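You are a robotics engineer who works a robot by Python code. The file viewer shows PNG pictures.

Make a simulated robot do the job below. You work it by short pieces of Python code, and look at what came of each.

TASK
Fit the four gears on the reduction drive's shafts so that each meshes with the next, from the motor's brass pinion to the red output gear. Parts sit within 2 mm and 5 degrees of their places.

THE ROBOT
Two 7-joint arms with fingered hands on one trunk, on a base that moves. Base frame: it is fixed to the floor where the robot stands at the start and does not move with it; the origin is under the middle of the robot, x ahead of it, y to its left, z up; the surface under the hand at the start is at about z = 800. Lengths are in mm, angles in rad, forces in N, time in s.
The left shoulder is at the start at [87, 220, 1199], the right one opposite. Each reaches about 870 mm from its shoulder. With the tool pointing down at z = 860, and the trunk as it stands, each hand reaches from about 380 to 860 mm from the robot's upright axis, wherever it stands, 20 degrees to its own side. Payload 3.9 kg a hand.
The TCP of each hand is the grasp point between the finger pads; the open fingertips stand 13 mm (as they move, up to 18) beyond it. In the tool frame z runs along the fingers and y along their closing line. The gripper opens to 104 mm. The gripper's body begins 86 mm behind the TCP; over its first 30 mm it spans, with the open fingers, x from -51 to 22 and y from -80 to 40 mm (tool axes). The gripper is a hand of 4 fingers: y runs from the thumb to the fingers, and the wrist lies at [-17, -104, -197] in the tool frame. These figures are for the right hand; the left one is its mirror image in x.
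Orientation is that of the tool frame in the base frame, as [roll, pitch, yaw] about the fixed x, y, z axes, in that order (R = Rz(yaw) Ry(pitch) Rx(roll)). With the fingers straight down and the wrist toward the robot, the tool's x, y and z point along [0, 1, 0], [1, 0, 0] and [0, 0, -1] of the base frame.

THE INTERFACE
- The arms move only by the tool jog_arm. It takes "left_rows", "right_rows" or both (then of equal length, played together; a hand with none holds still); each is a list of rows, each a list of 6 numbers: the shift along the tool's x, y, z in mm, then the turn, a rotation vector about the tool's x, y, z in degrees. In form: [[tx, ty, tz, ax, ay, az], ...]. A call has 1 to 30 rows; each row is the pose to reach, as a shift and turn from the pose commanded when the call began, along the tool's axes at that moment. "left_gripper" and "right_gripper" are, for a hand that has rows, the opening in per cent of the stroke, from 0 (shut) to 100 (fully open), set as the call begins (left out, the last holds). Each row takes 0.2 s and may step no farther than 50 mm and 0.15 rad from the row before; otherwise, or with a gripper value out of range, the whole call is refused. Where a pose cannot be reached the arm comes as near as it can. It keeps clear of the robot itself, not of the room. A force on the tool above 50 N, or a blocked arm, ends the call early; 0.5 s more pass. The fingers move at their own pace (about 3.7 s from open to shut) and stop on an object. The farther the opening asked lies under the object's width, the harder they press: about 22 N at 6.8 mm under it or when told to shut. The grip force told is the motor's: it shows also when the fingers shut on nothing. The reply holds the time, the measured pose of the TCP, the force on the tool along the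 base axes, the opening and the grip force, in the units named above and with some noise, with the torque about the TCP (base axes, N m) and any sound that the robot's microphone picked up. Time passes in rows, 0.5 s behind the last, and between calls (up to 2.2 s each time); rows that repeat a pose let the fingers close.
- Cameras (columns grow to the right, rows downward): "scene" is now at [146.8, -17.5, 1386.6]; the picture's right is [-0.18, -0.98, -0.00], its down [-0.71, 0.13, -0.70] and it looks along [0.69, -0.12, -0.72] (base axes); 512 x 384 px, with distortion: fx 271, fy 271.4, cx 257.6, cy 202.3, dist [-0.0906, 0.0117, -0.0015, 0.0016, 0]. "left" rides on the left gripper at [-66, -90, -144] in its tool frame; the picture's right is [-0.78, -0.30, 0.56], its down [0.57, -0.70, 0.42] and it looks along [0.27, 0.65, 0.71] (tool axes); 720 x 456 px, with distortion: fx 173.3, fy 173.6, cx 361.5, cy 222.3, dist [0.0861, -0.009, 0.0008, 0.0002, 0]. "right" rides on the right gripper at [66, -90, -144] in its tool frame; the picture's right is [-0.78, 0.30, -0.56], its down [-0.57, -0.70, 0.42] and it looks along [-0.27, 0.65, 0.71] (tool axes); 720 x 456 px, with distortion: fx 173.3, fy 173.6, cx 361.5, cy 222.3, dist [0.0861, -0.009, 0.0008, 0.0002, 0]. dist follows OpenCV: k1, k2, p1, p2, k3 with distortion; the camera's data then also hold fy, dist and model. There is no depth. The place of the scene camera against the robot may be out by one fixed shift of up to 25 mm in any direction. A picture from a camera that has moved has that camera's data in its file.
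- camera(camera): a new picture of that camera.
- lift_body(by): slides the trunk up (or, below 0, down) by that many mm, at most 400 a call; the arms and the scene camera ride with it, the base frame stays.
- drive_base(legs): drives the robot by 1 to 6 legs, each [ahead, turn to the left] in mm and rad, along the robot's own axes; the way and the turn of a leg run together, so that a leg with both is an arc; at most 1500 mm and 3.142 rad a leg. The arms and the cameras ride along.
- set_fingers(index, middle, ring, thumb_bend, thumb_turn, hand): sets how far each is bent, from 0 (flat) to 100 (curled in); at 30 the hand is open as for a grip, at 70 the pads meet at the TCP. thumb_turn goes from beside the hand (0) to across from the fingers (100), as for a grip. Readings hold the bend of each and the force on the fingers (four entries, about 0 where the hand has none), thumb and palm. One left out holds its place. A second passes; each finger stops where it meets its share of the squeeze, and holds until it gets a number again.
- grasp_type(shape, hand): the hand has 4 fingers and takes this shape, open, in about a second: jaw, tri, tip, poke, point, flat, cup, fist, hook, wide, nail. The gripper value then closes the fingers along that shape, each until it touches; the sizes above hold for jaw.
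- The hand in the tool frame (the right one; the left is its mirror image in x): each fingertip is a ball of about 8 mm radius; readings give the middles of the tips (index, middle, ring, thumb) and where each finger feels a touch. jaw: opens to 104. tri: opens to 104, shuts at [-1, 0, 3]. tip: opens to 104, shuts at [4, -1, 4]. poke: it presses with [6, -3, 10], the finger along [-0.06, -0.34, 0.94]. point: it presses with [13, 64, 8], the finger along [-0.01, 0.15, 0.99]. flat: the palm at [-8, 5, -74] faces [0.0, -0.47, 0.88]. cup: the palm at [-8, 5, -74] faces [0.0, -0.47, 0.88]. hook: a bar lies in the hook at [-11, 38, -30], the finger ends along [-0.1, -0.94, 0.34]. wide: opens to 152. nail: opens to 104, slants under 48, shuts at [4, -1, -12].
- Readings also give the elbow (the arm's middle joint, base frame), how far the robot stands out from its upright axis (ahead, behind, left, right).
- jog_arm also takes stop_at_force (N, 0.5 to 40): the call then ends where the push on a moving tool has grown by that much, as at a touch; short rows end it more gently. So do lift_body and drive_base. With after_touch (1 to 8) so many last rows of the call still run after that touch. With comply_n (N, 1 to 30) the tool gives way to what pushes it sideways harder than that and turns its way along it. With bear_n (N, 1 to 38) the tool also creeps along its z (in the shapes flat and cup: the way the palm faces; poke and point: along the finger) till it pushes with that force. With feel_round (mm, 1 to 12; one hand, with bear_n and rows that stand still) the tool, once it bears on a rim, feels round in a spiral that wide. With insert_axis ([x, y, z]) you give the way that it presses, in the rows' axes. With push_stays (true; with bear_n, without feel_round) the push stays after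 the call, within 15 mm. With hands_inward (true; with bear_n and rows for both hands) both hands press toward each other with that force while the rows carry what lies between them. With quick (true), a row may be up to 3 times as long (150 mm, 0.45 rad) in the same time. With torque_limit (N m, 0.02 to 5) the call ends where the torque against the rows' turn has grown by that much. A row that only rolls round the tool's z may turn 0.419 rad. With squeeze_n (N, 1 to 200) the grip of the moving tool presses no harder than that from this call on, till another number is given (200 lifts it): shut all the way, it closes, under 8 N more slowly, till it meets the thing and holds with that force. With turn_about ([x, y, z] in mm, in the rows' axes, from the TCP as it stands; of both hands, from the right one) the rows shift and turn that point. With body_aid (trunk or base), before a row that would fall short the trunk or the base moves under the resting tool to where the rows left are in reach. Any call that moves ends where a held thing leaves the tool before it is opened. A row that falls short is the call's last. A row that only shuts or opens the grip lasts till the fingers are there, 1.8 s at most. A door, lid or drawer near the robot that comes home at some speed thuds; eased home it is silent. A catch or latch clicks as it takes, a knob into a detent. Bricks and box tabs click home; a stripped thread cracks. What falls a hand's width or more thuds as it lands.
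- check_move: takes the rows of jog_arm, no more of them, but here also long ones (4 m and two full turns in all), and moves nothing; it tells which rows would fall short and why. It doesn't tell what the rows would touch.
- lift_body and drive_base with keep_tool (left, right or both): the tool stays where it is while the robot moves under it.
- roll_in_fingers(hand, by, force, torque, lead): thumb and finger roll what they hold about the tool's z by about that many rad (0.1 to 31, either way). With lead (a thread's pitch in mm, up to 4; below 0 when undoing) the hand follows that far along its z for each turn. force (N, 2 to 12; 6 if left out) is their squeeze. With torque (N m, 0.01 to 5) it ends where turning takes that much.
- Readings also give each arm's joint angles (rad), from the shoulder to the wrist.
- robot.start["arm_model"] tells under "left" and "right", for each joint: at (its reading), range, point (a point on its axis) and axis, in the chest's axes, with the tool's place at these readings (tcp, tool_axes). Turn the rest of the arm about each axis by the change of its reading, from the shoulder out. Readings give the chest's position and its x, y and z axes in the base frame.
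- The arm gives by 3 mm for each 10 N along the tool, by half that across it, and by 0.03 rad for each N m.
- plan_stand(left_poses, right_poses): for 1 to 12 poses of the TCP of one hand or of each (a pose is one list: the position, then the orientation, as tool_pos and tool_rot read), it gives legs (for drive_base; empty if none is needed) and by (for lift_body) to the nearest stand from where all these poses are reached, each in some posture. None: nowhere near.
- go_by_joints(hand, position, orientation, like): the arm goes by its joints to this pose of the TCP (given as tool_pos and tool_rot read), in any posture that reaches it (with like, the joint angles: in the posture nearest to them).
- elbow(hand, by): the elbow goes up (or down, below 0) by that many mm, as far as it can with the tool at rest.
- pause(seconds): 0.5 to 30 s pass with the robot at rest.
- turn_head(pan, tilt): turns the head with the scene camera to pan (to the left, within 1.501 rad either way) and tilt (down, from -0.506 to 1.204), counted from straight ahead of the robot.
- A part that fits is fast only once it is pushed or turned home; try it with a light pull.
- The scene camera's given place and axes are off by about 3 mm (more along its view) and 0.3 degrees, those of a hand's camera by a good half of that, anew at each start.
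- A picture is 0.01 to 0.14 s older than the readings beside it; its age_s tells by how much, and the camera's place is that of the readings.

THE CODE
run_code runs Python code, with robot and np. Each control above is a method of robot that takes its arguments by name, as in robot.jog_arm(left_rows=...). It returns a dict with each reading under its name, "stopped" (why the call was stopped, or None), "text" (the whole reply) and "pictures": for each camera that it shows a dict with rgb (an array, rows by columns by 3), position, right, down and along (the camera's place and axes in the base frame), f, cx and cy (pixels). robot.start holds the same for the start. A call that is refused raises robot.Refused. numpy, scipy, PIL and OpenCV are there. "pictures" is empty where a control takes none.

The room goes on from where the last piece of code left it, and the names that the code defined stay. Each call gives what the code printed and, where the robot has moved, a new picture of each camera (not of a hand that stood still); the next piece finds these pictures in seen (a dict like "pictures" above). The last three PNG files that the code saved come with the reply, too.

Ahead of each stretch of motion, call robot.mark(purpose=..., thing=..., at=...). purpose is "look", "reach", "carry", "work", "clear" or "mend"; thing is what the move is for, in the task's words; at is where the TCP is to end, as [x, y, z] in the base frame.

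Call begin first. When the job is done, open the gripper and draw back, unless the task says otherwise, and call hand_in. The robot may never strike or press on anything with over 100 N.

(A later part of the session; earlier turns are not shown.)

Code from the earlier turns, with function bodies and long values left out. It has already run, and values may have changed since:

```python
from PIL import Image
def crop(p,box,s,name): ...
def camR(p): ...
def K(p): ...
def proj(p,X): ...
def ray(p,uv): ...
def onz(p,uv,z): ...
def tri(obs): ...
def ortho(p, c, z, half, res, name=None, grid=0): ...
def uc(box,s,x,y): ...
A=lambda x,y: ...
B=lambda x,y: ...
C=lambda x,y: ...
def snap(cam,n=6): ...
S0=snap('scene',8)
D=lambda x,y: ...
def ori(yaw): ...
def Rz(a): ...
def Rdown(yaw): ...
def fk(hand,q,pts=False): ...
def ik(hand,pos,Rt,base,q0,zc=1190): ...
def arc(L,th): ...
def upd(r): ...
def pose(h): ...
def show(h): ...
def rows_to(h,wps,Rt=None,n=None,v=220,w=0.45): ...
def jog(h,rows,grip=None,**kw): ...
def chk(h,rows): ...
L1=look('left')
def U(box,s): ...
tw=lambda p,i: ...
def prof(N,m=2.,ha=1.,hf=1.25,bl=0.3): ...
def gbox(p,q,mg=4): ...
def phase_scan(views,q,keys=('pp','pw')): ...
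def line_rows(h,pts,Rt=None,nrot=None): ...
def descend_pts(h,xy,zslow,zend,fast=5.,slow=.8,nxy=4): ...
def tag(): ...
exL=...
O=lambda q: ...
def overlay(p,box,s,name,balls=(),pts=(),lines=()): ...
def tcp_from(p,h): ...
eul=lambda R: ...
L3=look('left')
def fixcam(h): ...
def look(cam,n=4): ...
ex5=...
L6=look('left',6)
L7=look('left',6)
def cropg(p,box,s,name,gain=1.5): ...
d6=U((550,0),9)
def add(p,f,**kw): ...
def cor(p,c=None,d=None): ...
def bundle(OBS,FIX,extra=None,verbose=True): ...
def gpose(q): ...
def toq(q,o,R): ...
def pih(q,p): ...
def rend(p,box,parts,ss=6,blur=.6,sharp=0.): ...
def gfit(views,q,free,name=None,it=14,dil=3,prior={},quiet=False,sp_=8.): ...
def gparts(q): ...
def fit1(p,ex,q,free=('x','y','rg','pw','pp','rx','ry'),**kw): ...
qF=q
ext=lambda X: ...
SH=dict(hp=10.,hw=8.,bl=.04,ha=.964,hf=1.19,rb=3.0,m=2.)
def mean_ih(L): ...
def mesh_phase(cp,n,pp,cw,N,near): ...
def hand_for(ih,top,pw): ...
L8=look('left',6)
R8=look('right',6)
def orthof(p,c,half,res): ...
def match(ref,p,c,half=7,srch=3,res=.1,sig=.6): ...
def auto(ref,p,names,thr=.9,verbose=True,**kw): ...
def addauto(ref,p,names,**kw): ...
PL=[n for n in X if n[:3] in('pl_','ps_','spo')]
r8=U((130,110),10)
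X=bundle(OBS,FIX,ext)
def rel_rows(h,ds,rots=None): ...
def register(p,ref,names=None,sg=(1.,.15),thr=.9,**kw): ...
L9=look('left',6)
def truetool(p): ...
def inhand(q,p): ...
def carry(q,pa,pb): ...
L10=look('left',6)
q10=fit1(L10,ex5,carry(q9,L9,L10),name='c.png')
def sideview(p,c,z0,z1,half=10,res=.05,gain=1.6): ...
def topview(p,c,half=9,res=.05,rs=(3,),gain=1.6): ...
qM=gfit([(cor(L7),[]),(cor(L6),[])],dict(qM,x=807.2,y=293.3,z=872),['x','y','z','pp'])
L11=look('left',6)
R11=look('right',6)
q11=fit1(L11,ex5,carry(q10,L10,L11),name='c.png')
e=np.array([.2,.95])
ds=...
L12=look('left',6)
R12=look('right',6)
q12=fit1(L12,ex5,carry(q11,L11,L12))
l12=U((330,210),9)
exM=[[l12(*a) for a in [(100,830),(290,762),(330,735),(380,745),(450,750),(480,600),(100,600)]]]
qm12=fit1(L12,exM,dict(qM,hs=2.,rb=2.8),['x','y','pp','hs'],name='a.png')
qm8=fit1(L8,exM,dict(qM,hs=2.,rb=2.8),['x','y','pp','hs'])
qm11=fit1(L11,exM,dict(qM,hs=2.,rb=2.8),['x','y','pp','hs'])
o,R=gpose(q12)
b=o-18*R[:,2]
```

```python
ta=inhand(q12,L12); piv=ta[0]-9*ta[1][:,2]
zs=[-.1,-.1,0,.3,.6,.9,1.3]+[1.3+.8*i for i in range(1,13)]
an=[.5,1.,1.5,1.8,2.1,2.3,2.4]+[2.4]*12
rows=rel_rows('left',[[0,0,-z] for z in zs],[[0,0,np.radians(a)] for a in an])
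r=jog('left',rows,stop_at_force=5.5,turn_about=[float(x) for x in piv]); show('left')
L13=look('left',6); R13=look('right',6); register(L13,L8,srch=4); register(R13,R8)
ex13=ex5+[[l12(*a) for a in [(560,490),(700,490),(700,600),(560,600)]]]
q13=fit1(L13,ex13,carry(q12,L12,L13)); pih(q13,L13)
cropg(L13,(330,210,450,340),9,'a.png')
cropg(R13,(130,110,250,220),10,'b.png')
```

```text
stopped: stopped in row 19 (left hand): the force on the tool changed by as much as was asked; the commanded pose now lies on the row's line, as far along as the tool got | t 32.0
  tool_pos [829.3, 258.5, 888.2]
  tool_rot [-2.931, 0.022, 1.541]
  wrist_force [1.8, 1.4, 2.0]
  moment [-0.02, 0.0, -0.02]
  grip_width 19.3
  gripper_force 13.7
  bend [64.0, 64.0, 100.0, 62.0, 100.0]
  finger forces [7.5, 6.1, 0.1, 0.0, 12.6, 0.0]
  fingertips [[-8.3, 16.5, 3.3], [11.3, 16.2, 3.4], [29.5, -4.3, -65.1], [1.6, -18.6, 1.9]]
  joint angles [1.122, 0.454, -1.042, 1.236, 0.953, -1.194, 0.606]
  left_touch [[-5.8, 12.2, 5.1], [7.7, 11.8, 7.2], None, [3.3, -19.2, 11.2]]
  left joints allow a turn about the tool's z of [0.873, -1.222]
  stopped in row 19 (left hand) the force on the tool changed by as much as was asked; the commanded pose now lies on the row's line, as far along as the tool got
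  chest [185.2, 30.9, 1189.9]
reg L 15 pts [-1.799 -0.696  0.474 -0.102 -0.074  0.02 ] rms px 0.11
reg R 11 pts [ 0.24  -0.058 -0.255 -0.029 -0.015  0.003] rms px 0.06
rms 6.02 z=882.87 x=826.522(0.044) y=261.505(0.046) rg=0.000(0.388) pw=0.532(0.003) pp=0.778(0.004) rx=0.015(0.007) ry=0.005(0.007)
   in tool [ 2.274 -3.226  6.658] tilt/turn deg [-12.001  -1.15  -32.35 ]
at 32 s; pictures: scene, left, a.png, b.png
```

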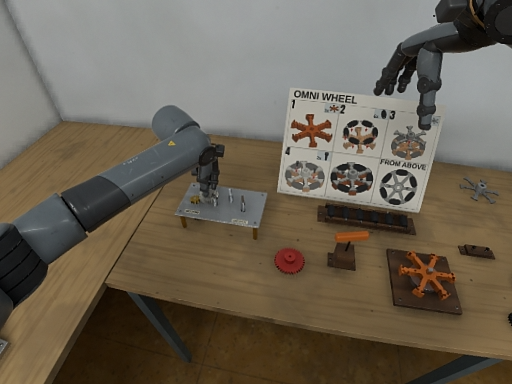

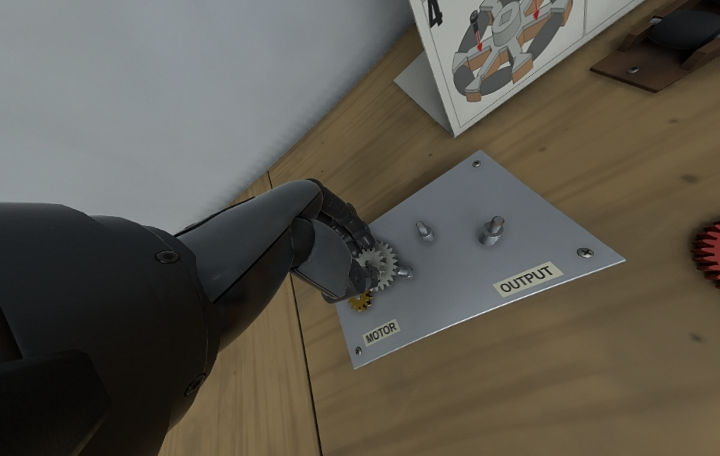

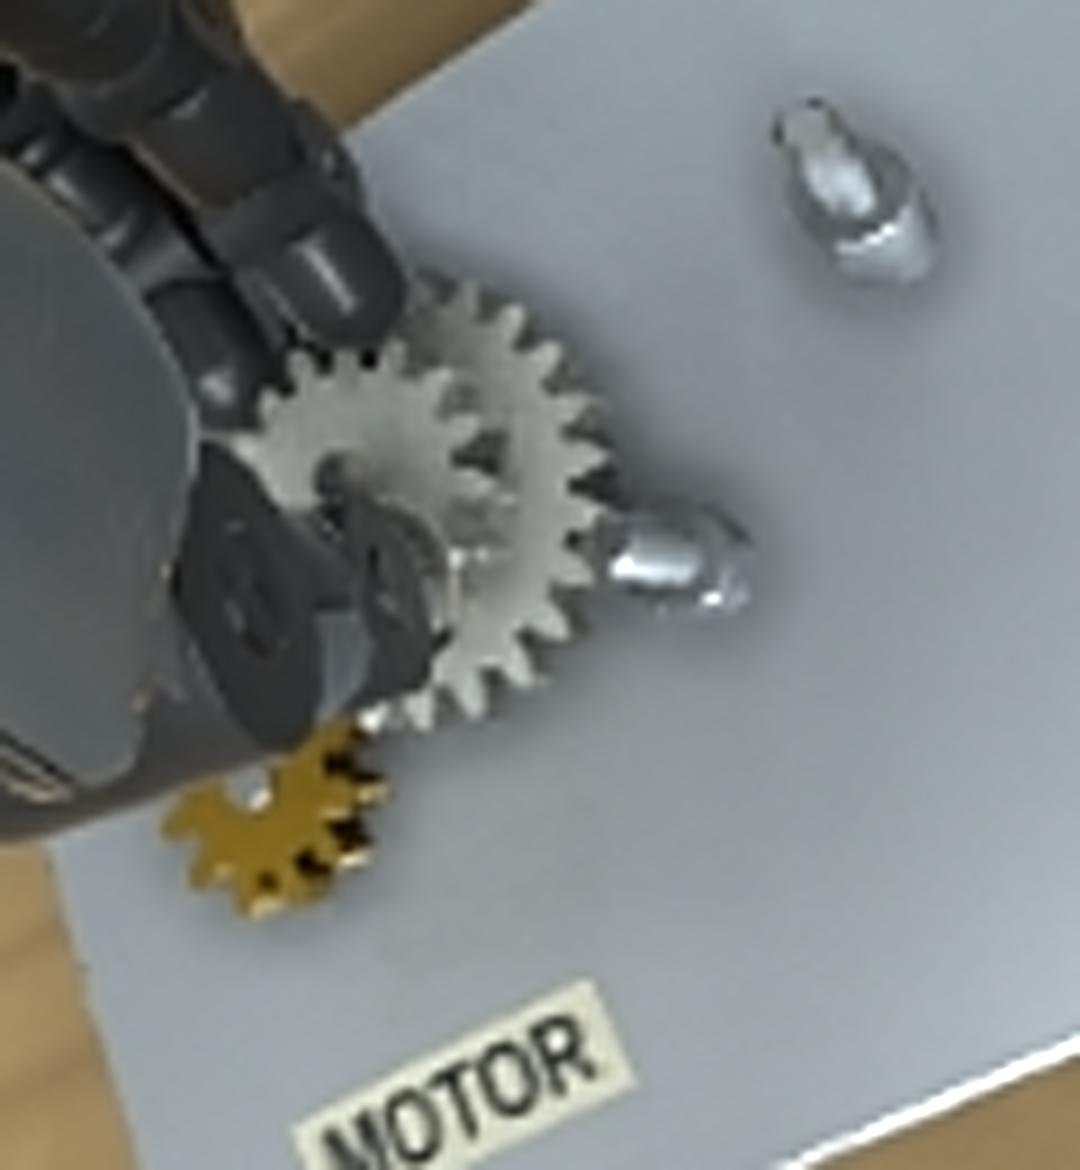

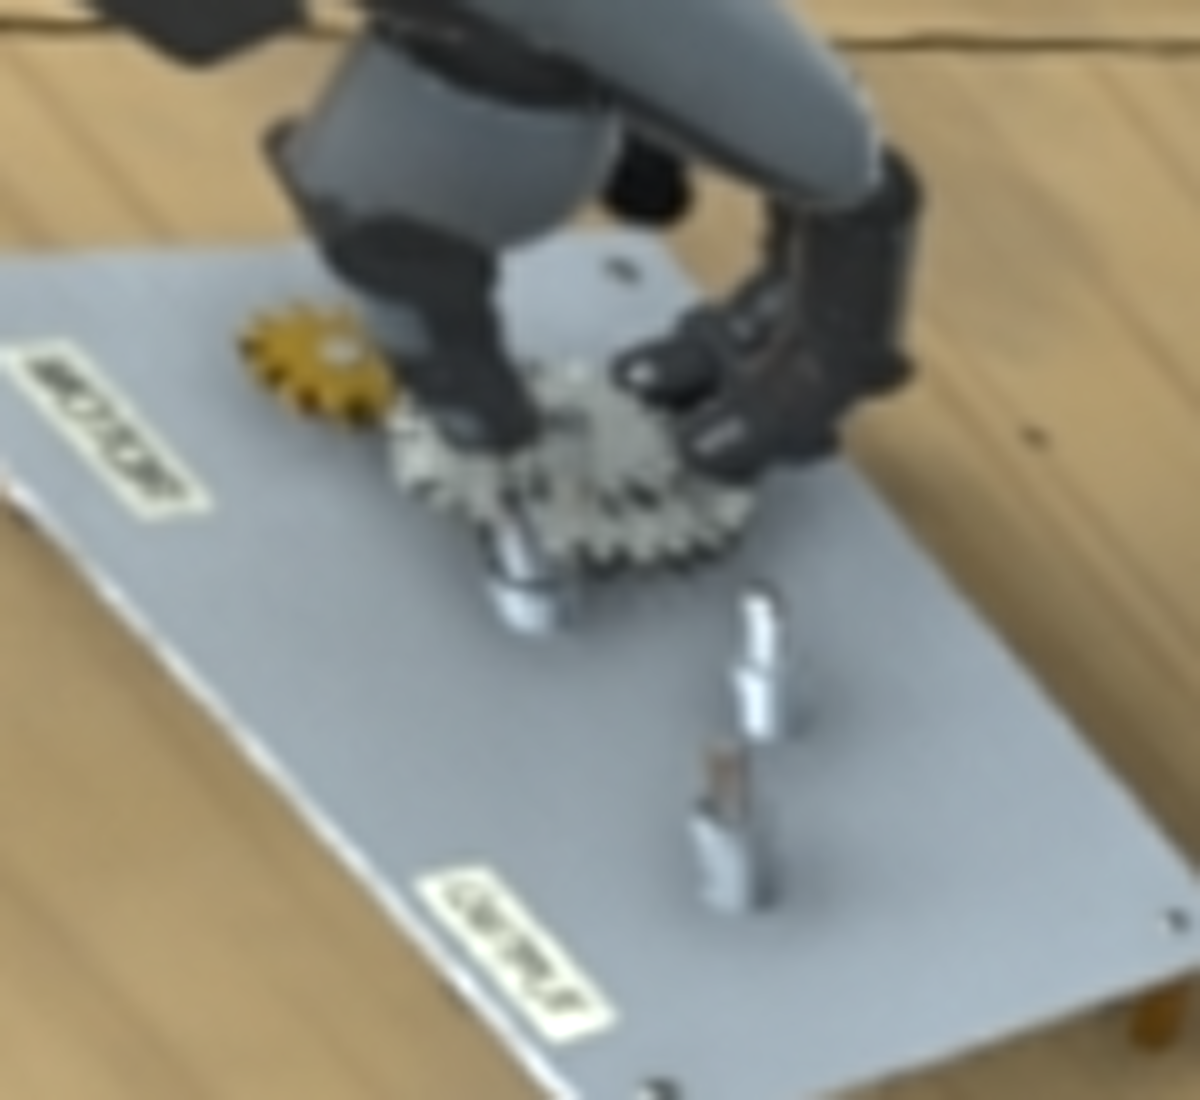

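```python
robot.mark(purpose='clear',thing='white gear',at=[771,440,898])
p0,Rg=pose('left')
rows2=rows_to('left',[p0+[0,0,50],[810,360,945],[771,440,898]],Rdown(-.7),n=13)
# keep the hand's turn back until the fingers are above the shafts
rv=np.array(rows2[-1][3:]); n=len(rows2)
for i,rw in enumerate(rows2):
    u=np.clip((i+1-2.5)/(n-2.5),0,1); rw[3:]=[float(x) for x in rv*(.5-.5*np.cos(np.pi*u))]
rows=rel_rows('left',[[0,0,0],[0,0,.3],[0,0,1.2]])+rows2
print(rows_to.path)
if 'every row' in chk('left',rows):
    r=jog('left',rows,grip=40); show('left')
L14=look('left',8); R14=look('right',8); S14=look('scene')
uv=proj(L14,[810,230,880]); print(uv)
bx=(int(uv[0])-110,max(0,int(uv[1])-70),int(uv[0])+90,max(0,int(uv[1])-70)+150); print(bx)
cropg(L14,bx,7,'a.png')
cropg(R14,(130,110,250,220),10,'b.png')
```

```text
[[829.3   258.5   891.664]
 [829.294 258.53  901.854]
 [829.015 259.997 918.072]
 [826.502 273.217 933.864]
 [821.927 297.274 940.401]
 [816.459 324.561 942.01 ]
 [809.144 352.181 939.32 ]
 [800.192 377.491 931.903]
 [790.862 398.857 921.741]
 [782.61  416.154 911.976]
 [776.291 429.147 904.376]
 [772.342 437.247 899.618]
 [771.    440.    898.   ]]
every row is in reach
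left fingertips at the last pose, as now bent (base frame): [[778.0, 424.0, 894.0], [790.0, 439.0, 895.0], [787.0, 466.0, 961.0], [757.0, 453.0, 896.0]]
stopped: None | t 36.1
  tool_pos [769.5, 441.7, 897.9]
  tool_rot [-3.138, 0.006, 0.874]
  wrist_force [-0.4, 0.7, -0.5]
  moment [0.03, 0.02, 0.03]
  grip_width 42.1
  gripper_force 0.0
  bend [54.0, 54.0, 95.0, 54.0, 100.0]
  finger forces [0.0, 0.0, 0.0, 0.0, 0.1, 0.0]
  fingertips [[-8.5, 29.3, 4.2], [11.2, 29.3, 4.0], [30.1, -7.4, -54.1], [0.6, -30.0, 3.0]]
  joint angles [0.902, 0.833, -0.733, 1.3, 1.513, -1.11, -0.604]
  left joints allow a turn about the tool's z of [0.524, -2.967]
  chest [186.8, 30.6, 1192.1]
[409.028 119.294]
(299, 49, 499, 199)
at 36 s; pictures: scene, left, a.png, b.png
```

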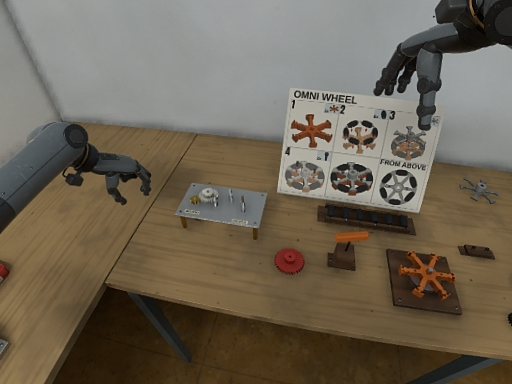

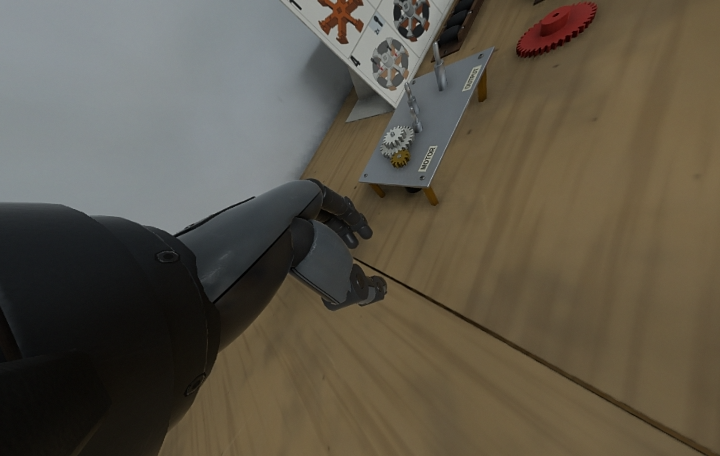

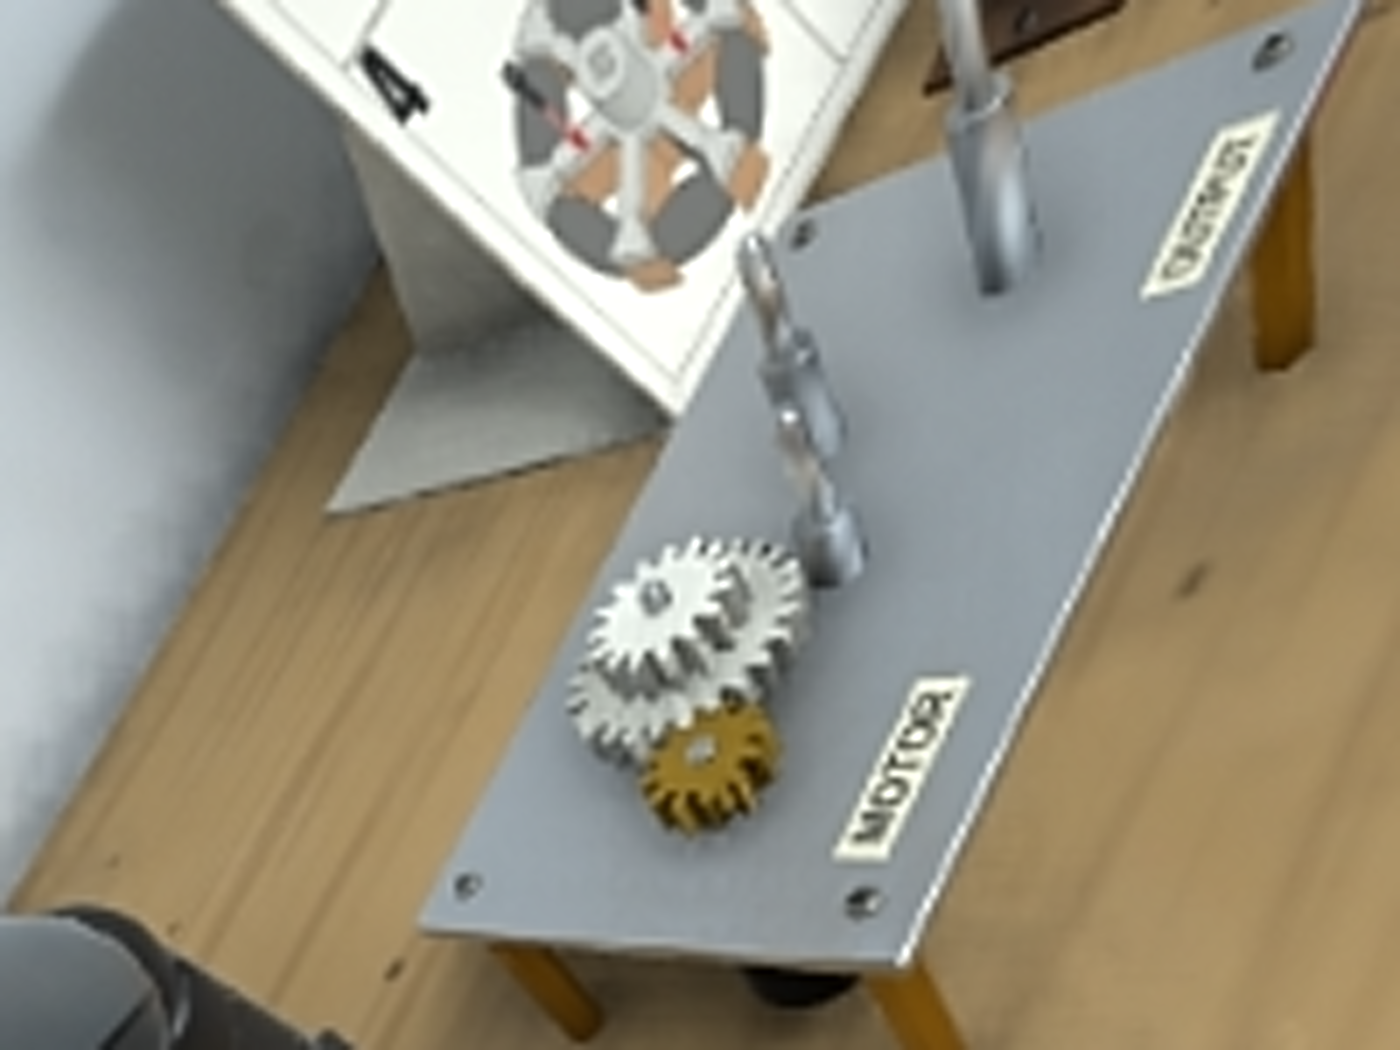

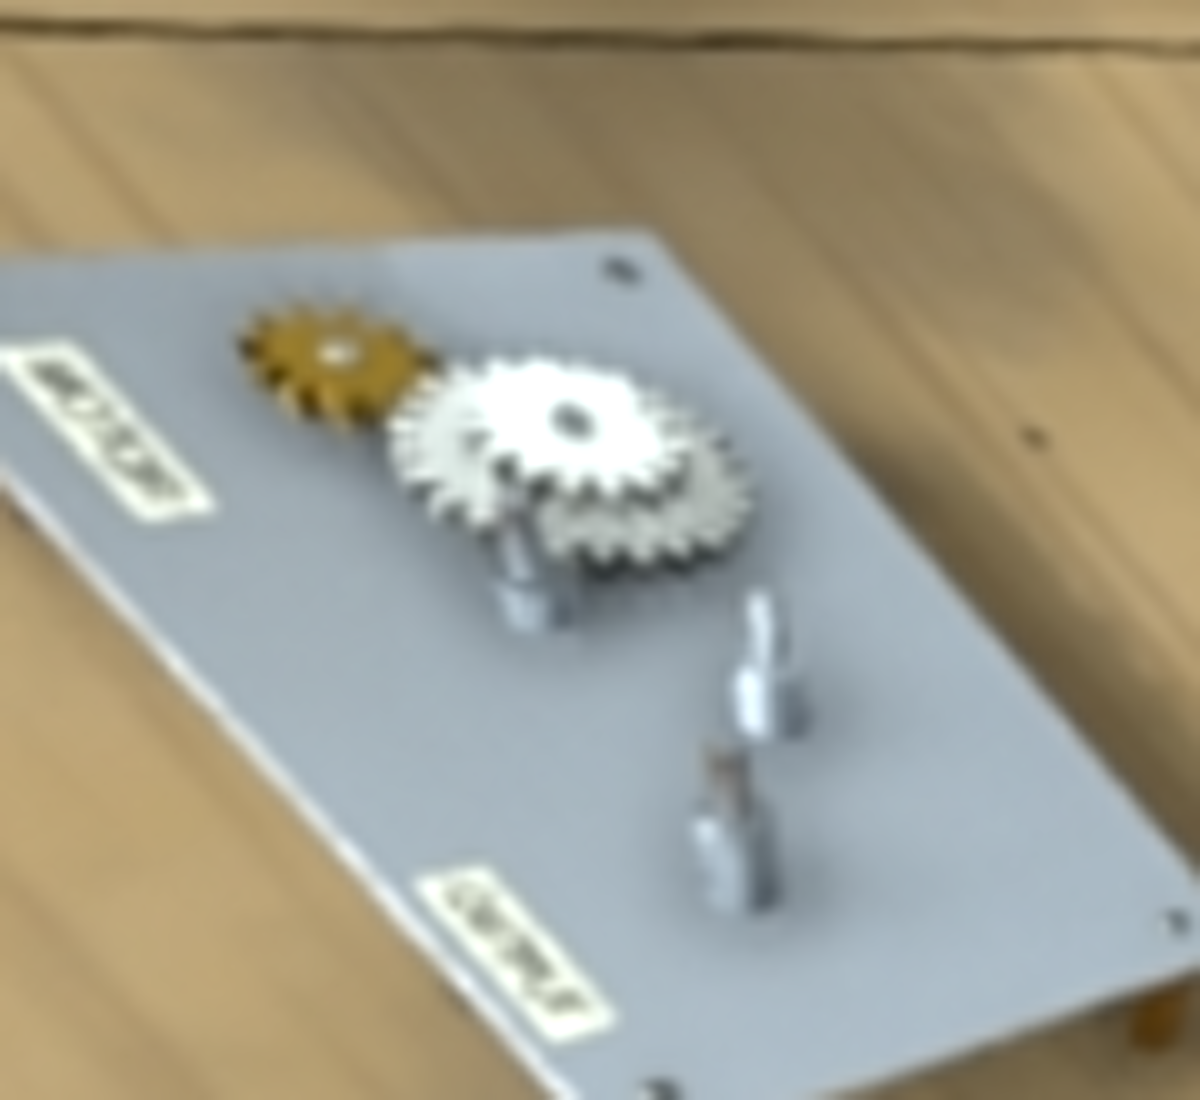

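```python
a14=U((299,49),7)
register(L14,L8,srch=5,sig=1.,thr=.88); register(R14,R8)
addauto(L8,L14,PL,sig=1.,thr=.9); addauto(L8,L12,PL); addauto(L8,L13,PL)
add(L14,a14,ps_fl=(468,884),pl_fl=(420,921))
exW=[[a14(*a) for a in [(630,770),(660,735),(720,700),(770,700),(790,850),(630,850)]],[a14(*a) for a in [(795,500),(795,560),(815,595),(880,600),(880,500)]]]
q14=fit1(L14,exW,dict(q13,hs=4.,rb=2.85),['x','y','rg','pw','pp','rx','ry','hs'],name='c.png')
exM14=[[a14(*a) for a in [(600,770),(642,765),(660,735),(720,705),(770,700),(830,690),(800,600),(600,600)]]]
qm14=fit1(L14,exM14,dict(qM,hs=2.,rb=2.8),['x','y','rg','pp','hs','hp'])
qm=gfit([(cor(L14),exM14),(cor(L7),[]),(cor(L6),[]),(cor(L12),exM)],qm14,['x','y','z','pp'])
exWR=[[r8(*a) for a in [(300,300),(450,340),(400,400),(380,440),(300,440)]],[r8(*a) for a in [(485,490),(535,490),(580,620),(485,620)]]]
qw=gfit([(cor(L14),exW),(cor(R14),exWR)],q14,['x','y','z','pw','pp'])
Image.fromarray(np.hstack([sideview(L14,X[k],z-42,z+5,9,gain=1.3) for k,z in (('t2',896),('t3',906),('t4',916))]+[sideview(L14,X['t1'],844,891,9,gain=1.3)])).save('a.png')
Image.fromarray(np.vstack([np.hstack([topview(p,[*X[k][:2],z],half=7) for p in (L8,L9,L11,L12,L13)]) for k,z in (('t2',896.2),('t3',906.2),('t4',916.2))])).save('b.png')
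```

```text
reg L 5 pts [-1.496  0.655  1.239  0.058  0.061 -0.19 ] rms px 0.22
reg R 10 pts [-0.305 -0.22   0.046 -0.016 -0.059 -0.01 ] rms px 0.19
  ps_nl 0.954 [ 0.3 -0.4];  ps_fr 0.835 [-0.6 -0.2];  ps_nr 0.854 [-0.3 -0.2];  pl_fr 0 [ 3.  -2.8];  pl_nr 0.929 [0.  0.4];  pl_nl 0.889 [-0.7  0.5];  pl_o1 0.81 [ 0.1 -1.1];  pl_o2 0.903 [ 0.3 -0.3];  pl_o3 0.901 [ 0.  -0.4];  pl_o4 0.779 [-0.2 -1.2];  pl_m1 0.829 [ 0.1 -1.5];  pl_m2 0.852 [ 0.4 -0.9];  pl_m3 0.872 [ 0.5 -0.8];  pl_m4 0.759 [ 0.7 -1.5];  spot2 0.648 [-0.4  1.7];  spot5 0 [3. 3.];
  ps_nl 0.99 [0. 0.];  ps_fr 0.992 [0.1 0. ];  ps_nr 0.995 [0. 0.];  pl_fr 0.992 [-0.2  0. ];  pl_nr 0.999 [0.  0.1];  pl_nl 0.992 [0.1 0. ];  pl_o1 0.978 [0.1 0. ];  pl_o2 0.995 [0. 0.];  pl_o3 0.99 [ 0.  -0.1];  pl_o4 0.989 [0. 0.];  pl_m1 0.989 [0. 0.];  pl_m2 0.983 [0. 0.];  pl_m3 0.969 [-0.1  0. ];  pl_m4 0.993 [0. 0.];  spot2 0.999 [0.1 0. ];  spot5 0.996 [0.1 0. ];
  ps_nl 0.978 [0. 0.];  ps_fr 0.994 [-0.1  0. ];  ps_nr 0.996 [0.  0.1];  pl_fr 0.989 [-0.3 -0.1];  pl_nr 0.998 [0.1 0. ];  pl_nl 0.992 [0.1 0.1];  pl_o1 0.975 [0. 0.];  pl_o2 0.995 [0. 0.];  pl_o3 0.99 [ 0.  -0.1];  pl_o4 0.986 [0. 0.];  pl_m1 0.99 [0.  0.1];  pl_m2 0.986 [-0.1  0. ];  pl_m3 0.986 [-0.1  0. ];  pl_m4 0.987 [0. 0.];  spot5 0.994 [0.2 0. ];
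rms 8.02 z=881.13 x=828.014(0.049) y=259.480(0.046) rg=0.000(0.555) pw=0.535(0.003) pp=0.785(0.004) rx=0.002(0.004) ry=-0.006(0.004) hs=4.279(0.306)
rms 6.88 z=868.47 x=810.600(0.105) y=288.657(0.095) rg=0.000(1.314) pp=0.463(0.007) hs=1.563(0.297) hp=8.457(0.263)
rms 12.62 z=869.01 x=810.262(0.084) y=289.133(0.096) z=869.012(0.117) pp=0.466(0.007)
rms 6.99 z=882.62 x=826.470(0.038) y=261.183(0.040) z=882.621(0.036) pw=0.533(0.002) pp=0.783(0.003)
at 36 s; pictures: c.png, a.png, b.png
```

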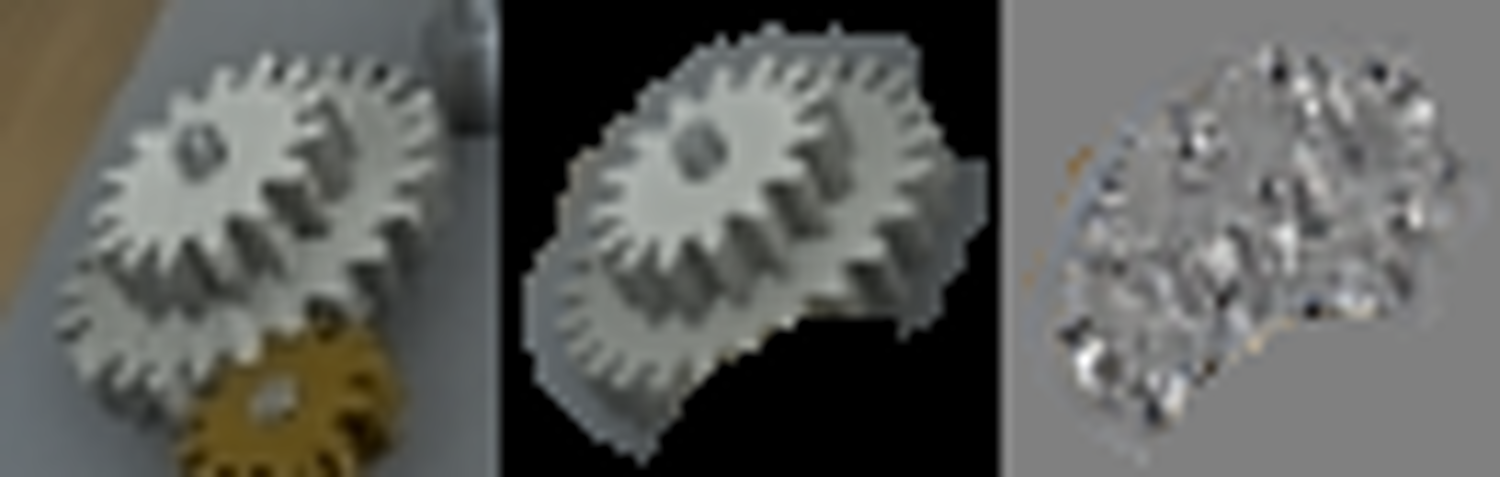

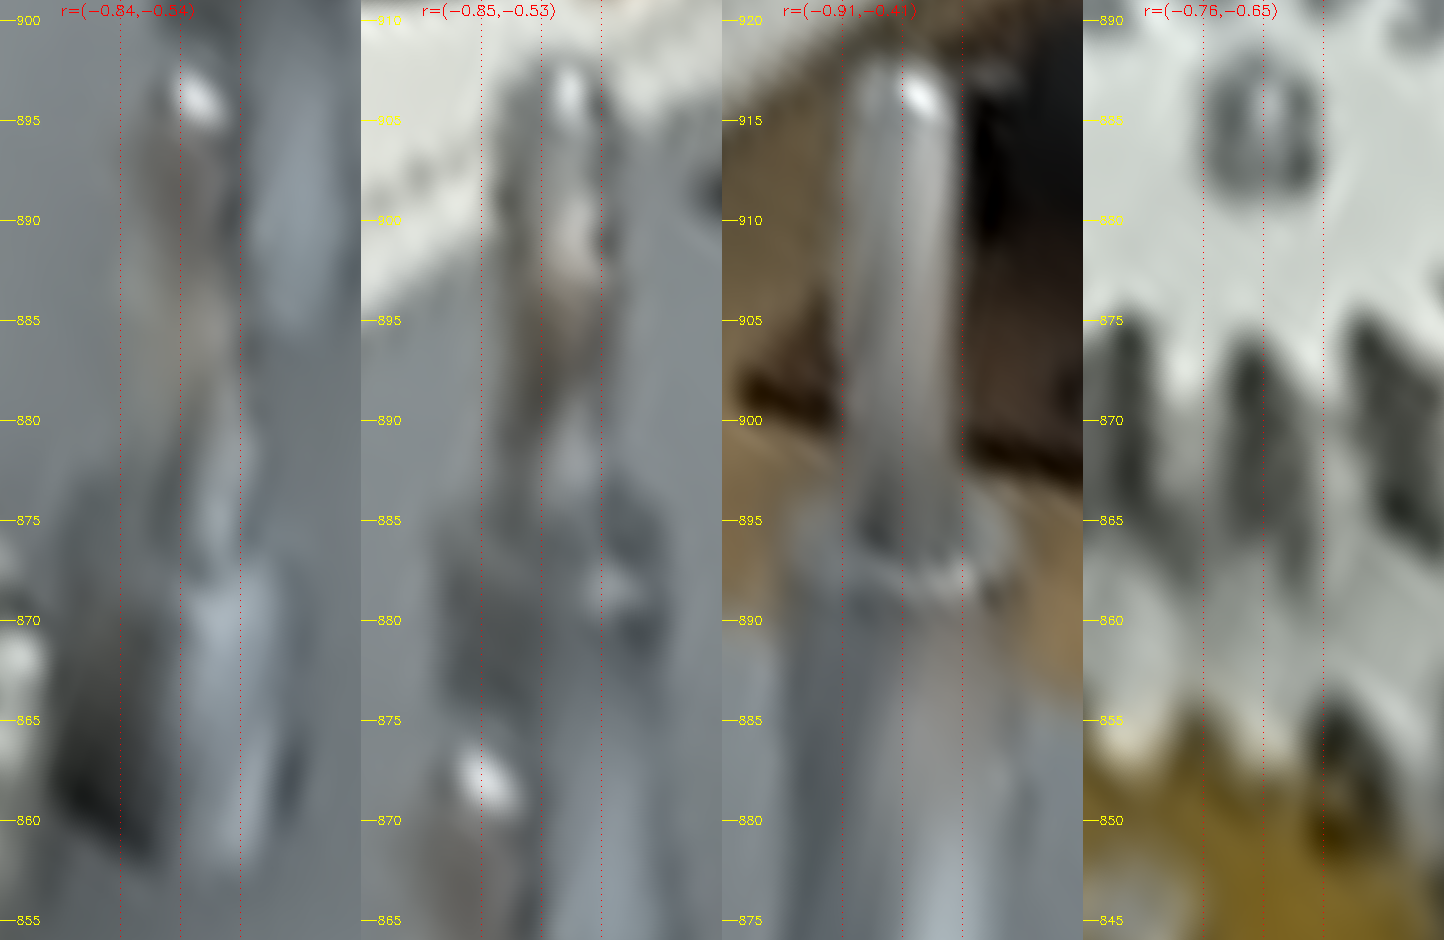

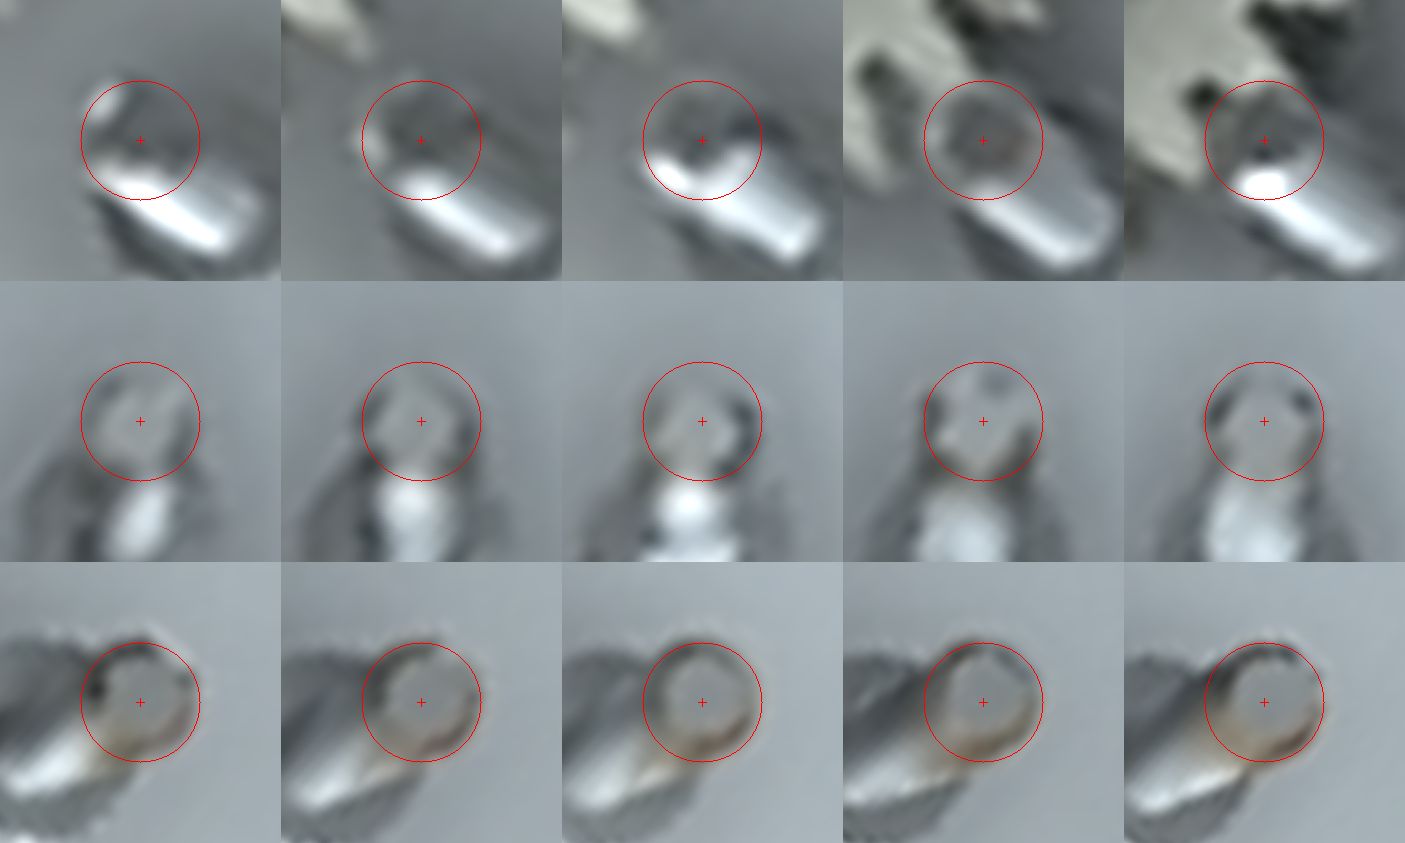

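```python
SHAFT={1:np.array([826.5,261.3]),2:np.array([802.4,235.95]),3:np.array([822.05,198.5]),4:np.array([792.85,161.3])}
qWhite=qw
gb=onz(cor(L6),d6(1186,167),818); print(gb,onz(cor(S0),U((365,165),16)(390,650),818))
robot.mark(purpose='reach',thing='black gear',at=[float(gb[0]),float(gb[1]),821])
rows=rows_to('right',[[740,-360,1080],[gb[0]+10,gb[1]+5,940],[gb[0],gb[1],862]],Rdown(-.55),v=260)
print(len(rows))
if 'every row' in chk('right',rows):
    upd(robot.grasp_type(shape='tri',hand='right'))
    r=jog('right',rows,grip=37); show('right')
    R15=look('right',10)
    cropg(R15,(280,190,410,320),8,'a.png',2.)
```

```text
[ 602.212 -490.39   818.   ] [ 603.91  -489.658  818.   ]
17
every row is in reach
right fingertips at the last pose, as now bent (base frame): [[660.0, -511.0, 861.0], [648.0, -531.0, 860.0], [636.0, -552.0, 864.0], [552.0, -459.0, 863.0]]
Traceback (most recent call last):
  File "code38", line 10, in <module>
    r=jog('right',rows,grip=37); show('right')
  File "code6", line 42, in jog
    return upd(robot.jog_arm(**a,**kw))
               ~~~~~~~~~~~~~^^^^^^^^^^
Refused: row 8 steps farther than a row can; nothing moved
at 37 s; pictures: scene
```

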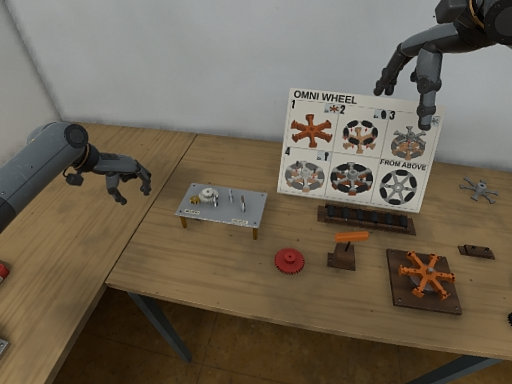

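```python
rows=rows_to('right',[[740,-360,1080],[gb[0]+10,gb[1]+5,940],[gb[0],gb[1],862]],Rdown(-.55),v=225)
r=jog('right',rows,grip=37); show('right')
R15=look('right',12)
cropg(R15,(280,190,410,320),8,'a.png',2.)
print(R15['raw'][0]-R15['position'])
```

```text
stopped: None | t 41.4
  tool_pos [604.2, -491.4, 863.8]
  tool_rot [3.141, 0.002, 1.022]
  wrist_force [-0.1, -0.3, -0.5]
  moment [-0.03, 0.0, 0.02]
  grip_width 38.1
  gripper_force 0.1
  bend [55.0, 55.0, 95.0, 55.0, 100.0]
  finger forces [0.1, 0.0, 0.1, 0.1, 0.1, 0.0]
  fingertips [[9.5, 27.2, 4.2], [-11.7, 27.3, 4.7], [-30.1, -6.3, -54.1], [-0.7, -28.5, 3.0]]
  joint angles [-0.702, 0.401, 0.731, 2.19, 0.524, -1.21, 0.426]
  right joints allow a turn about the tool's z of [3.665, -3.665]
  chest [185.8, 30.2, 1190.4]
[-2.479  0.027  0.76 ]
at 41 s; pictures: scene, right, a.png
```

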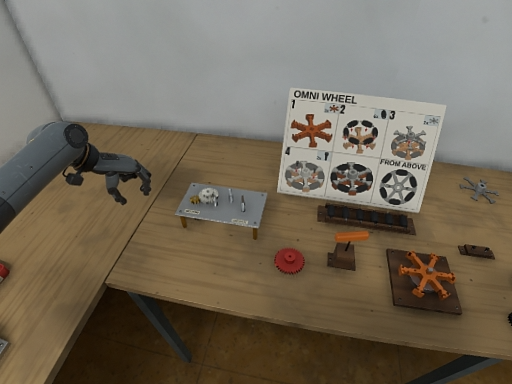

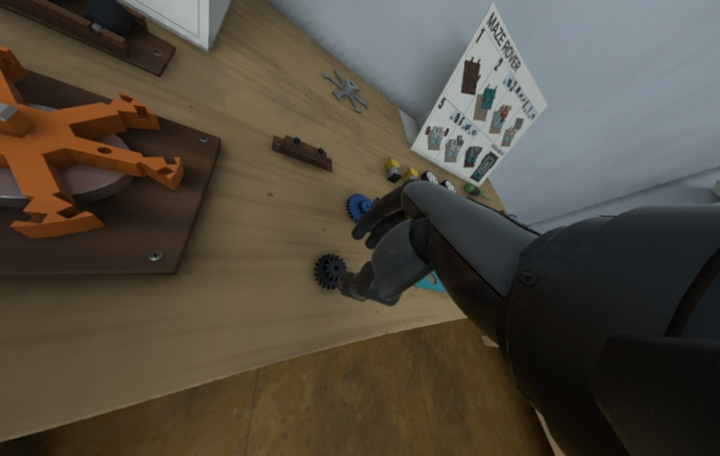

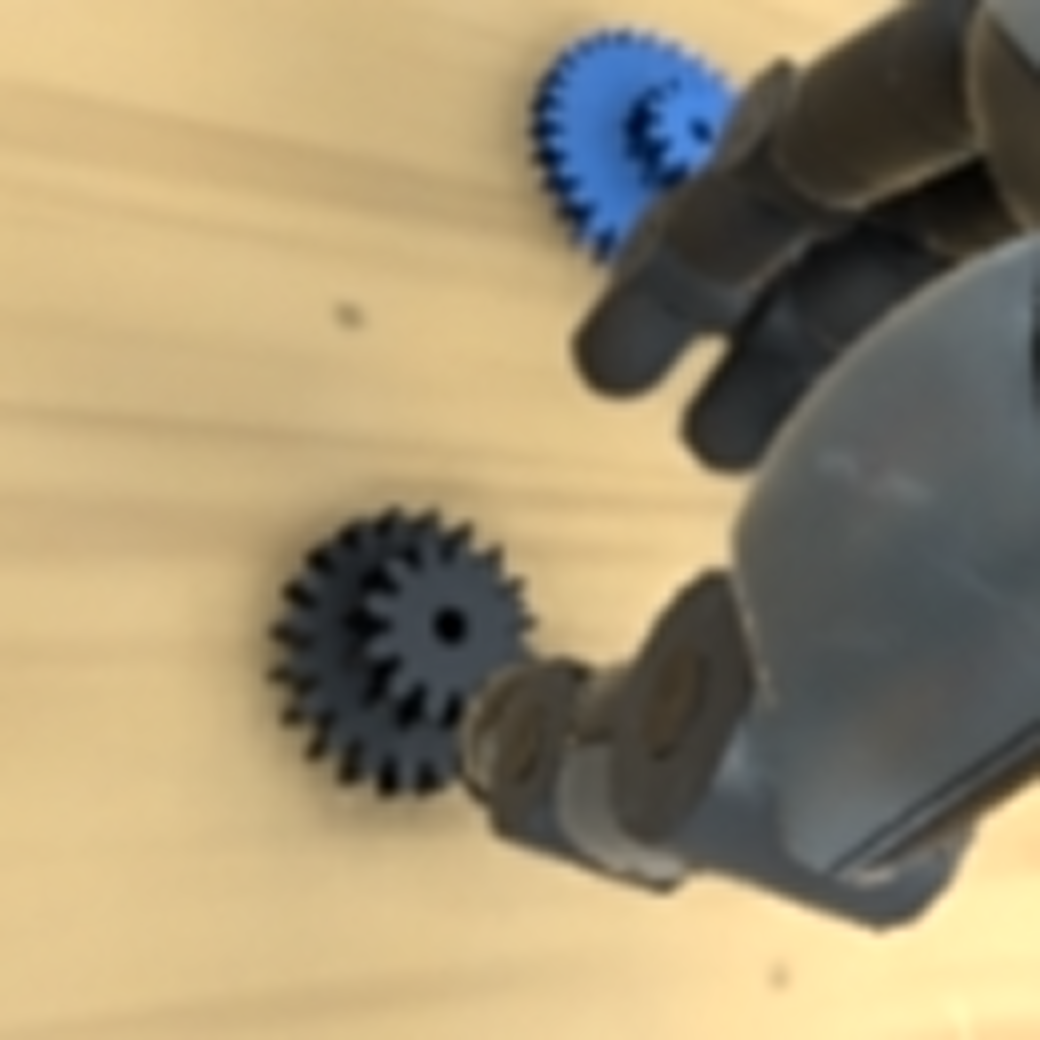

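```python
a15=U((280,190),8)
ex15=[[a15(*a) for a in [(445,770),(455,710),(480,668),(520,650),(600,640),(620,850),(480,850)]]]
CW=1.
o=onz(cor(R15),a15(450,626),818); print(o)
bs=[]
for N,n in ((19,12),(20,12),(21,12),(20,11),(20,13)):
    q=dict(x=o[0],y=o[1],z=o[2],N=N,n=n,pw=0,pp=0,**SH)
    q=phase_scan([(cor(R15),ex15)],q); print(N,n,end=' '); bs.append(fit1(R15,ex15,q,['x','y','rg','pw','pp'],it=8))
q=min(bs,key=lambda q:q['rms'])
qK=fit1(R15,ex15,dict(q,blur=.85,sharp=1.),['x','y','rg','pw','pp','blur','sharp','hp','hw'],name='a.png'); pih(qK,R15)
print('left reference at touch:'); qq=fit1(L3,exL,{**qF,**SH},['x','y','rg','pw','pp']); pih(qq,L3)
Image.fromarray(np.hstack([overlay(cor(R15),(335,205,395,265),12,None,[(tw(R15,i),6.5) for i in (0,1)]),overlay(cor(L1,None,np.zeros(6)),(328,205,388,265),12,None,[(tw(L1,i),6.5) for i in (0,1)])])).save('b.png')
```

```text
[ 603.622 -490.086  818.   ]
19 12 rms 4.02 z=824.82 x=601.987(0.066) y=-486.422(0.059) rg=0.000(0.798) pw=0.175(0.003) pp=0.210(0.006)
20 12 rms 1.86 z=814.13 x=604.590(0.028) y=-492.075(0.029) rg=0.000(0.364) pw=0.121(0.001) pp=0.225(0.003)
21 12 rms 3.91 z=811.83 x=604.672(0.059) y=-493.031(0.064) rg=0.000(0.825) pw=0.087(0.003) pp=0.206(0.006)
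20 11 rms 2.85 z=813.51 x=604.662(0.039) y=-492.324(0.048) rg=0.000(0.569) pw=0.121(0.002) pp=0.055(0.008)
20 13 rms 2.92 z=813.55 x=604.713(0.040) y=-492.473(0.054) rg=0.000(0.597) pw=0.121(0.002) pp=0.348(0.005)
rms 1.81 z=814.52 x=604.489(0.026) y=-491.877(0.029) rg=0.000(0.383) pw=0.121(0.001) pp=0.224(0.003) blur=0.702(0.032) sharp=0.663(0.217) hp=10.077(0.073) hw=7.803(0.152)
   in tool [-0.157  0.466 49.279] tilt/turn deg [ -0.006   0.122 -38.405]
left reference at touch:
rms 6.60 z=817.70 x=596.027(0.036) y=-90.784(0.033) rg=0.000(0.351) pw=0.085(0.002) pp=0.338(0.003)
   in tool [2.891 2.51  2.71 ] tilt/turn deg [  0.191  -0.128 -30.642]
at 41 s; pictures: a.png, b.png
```

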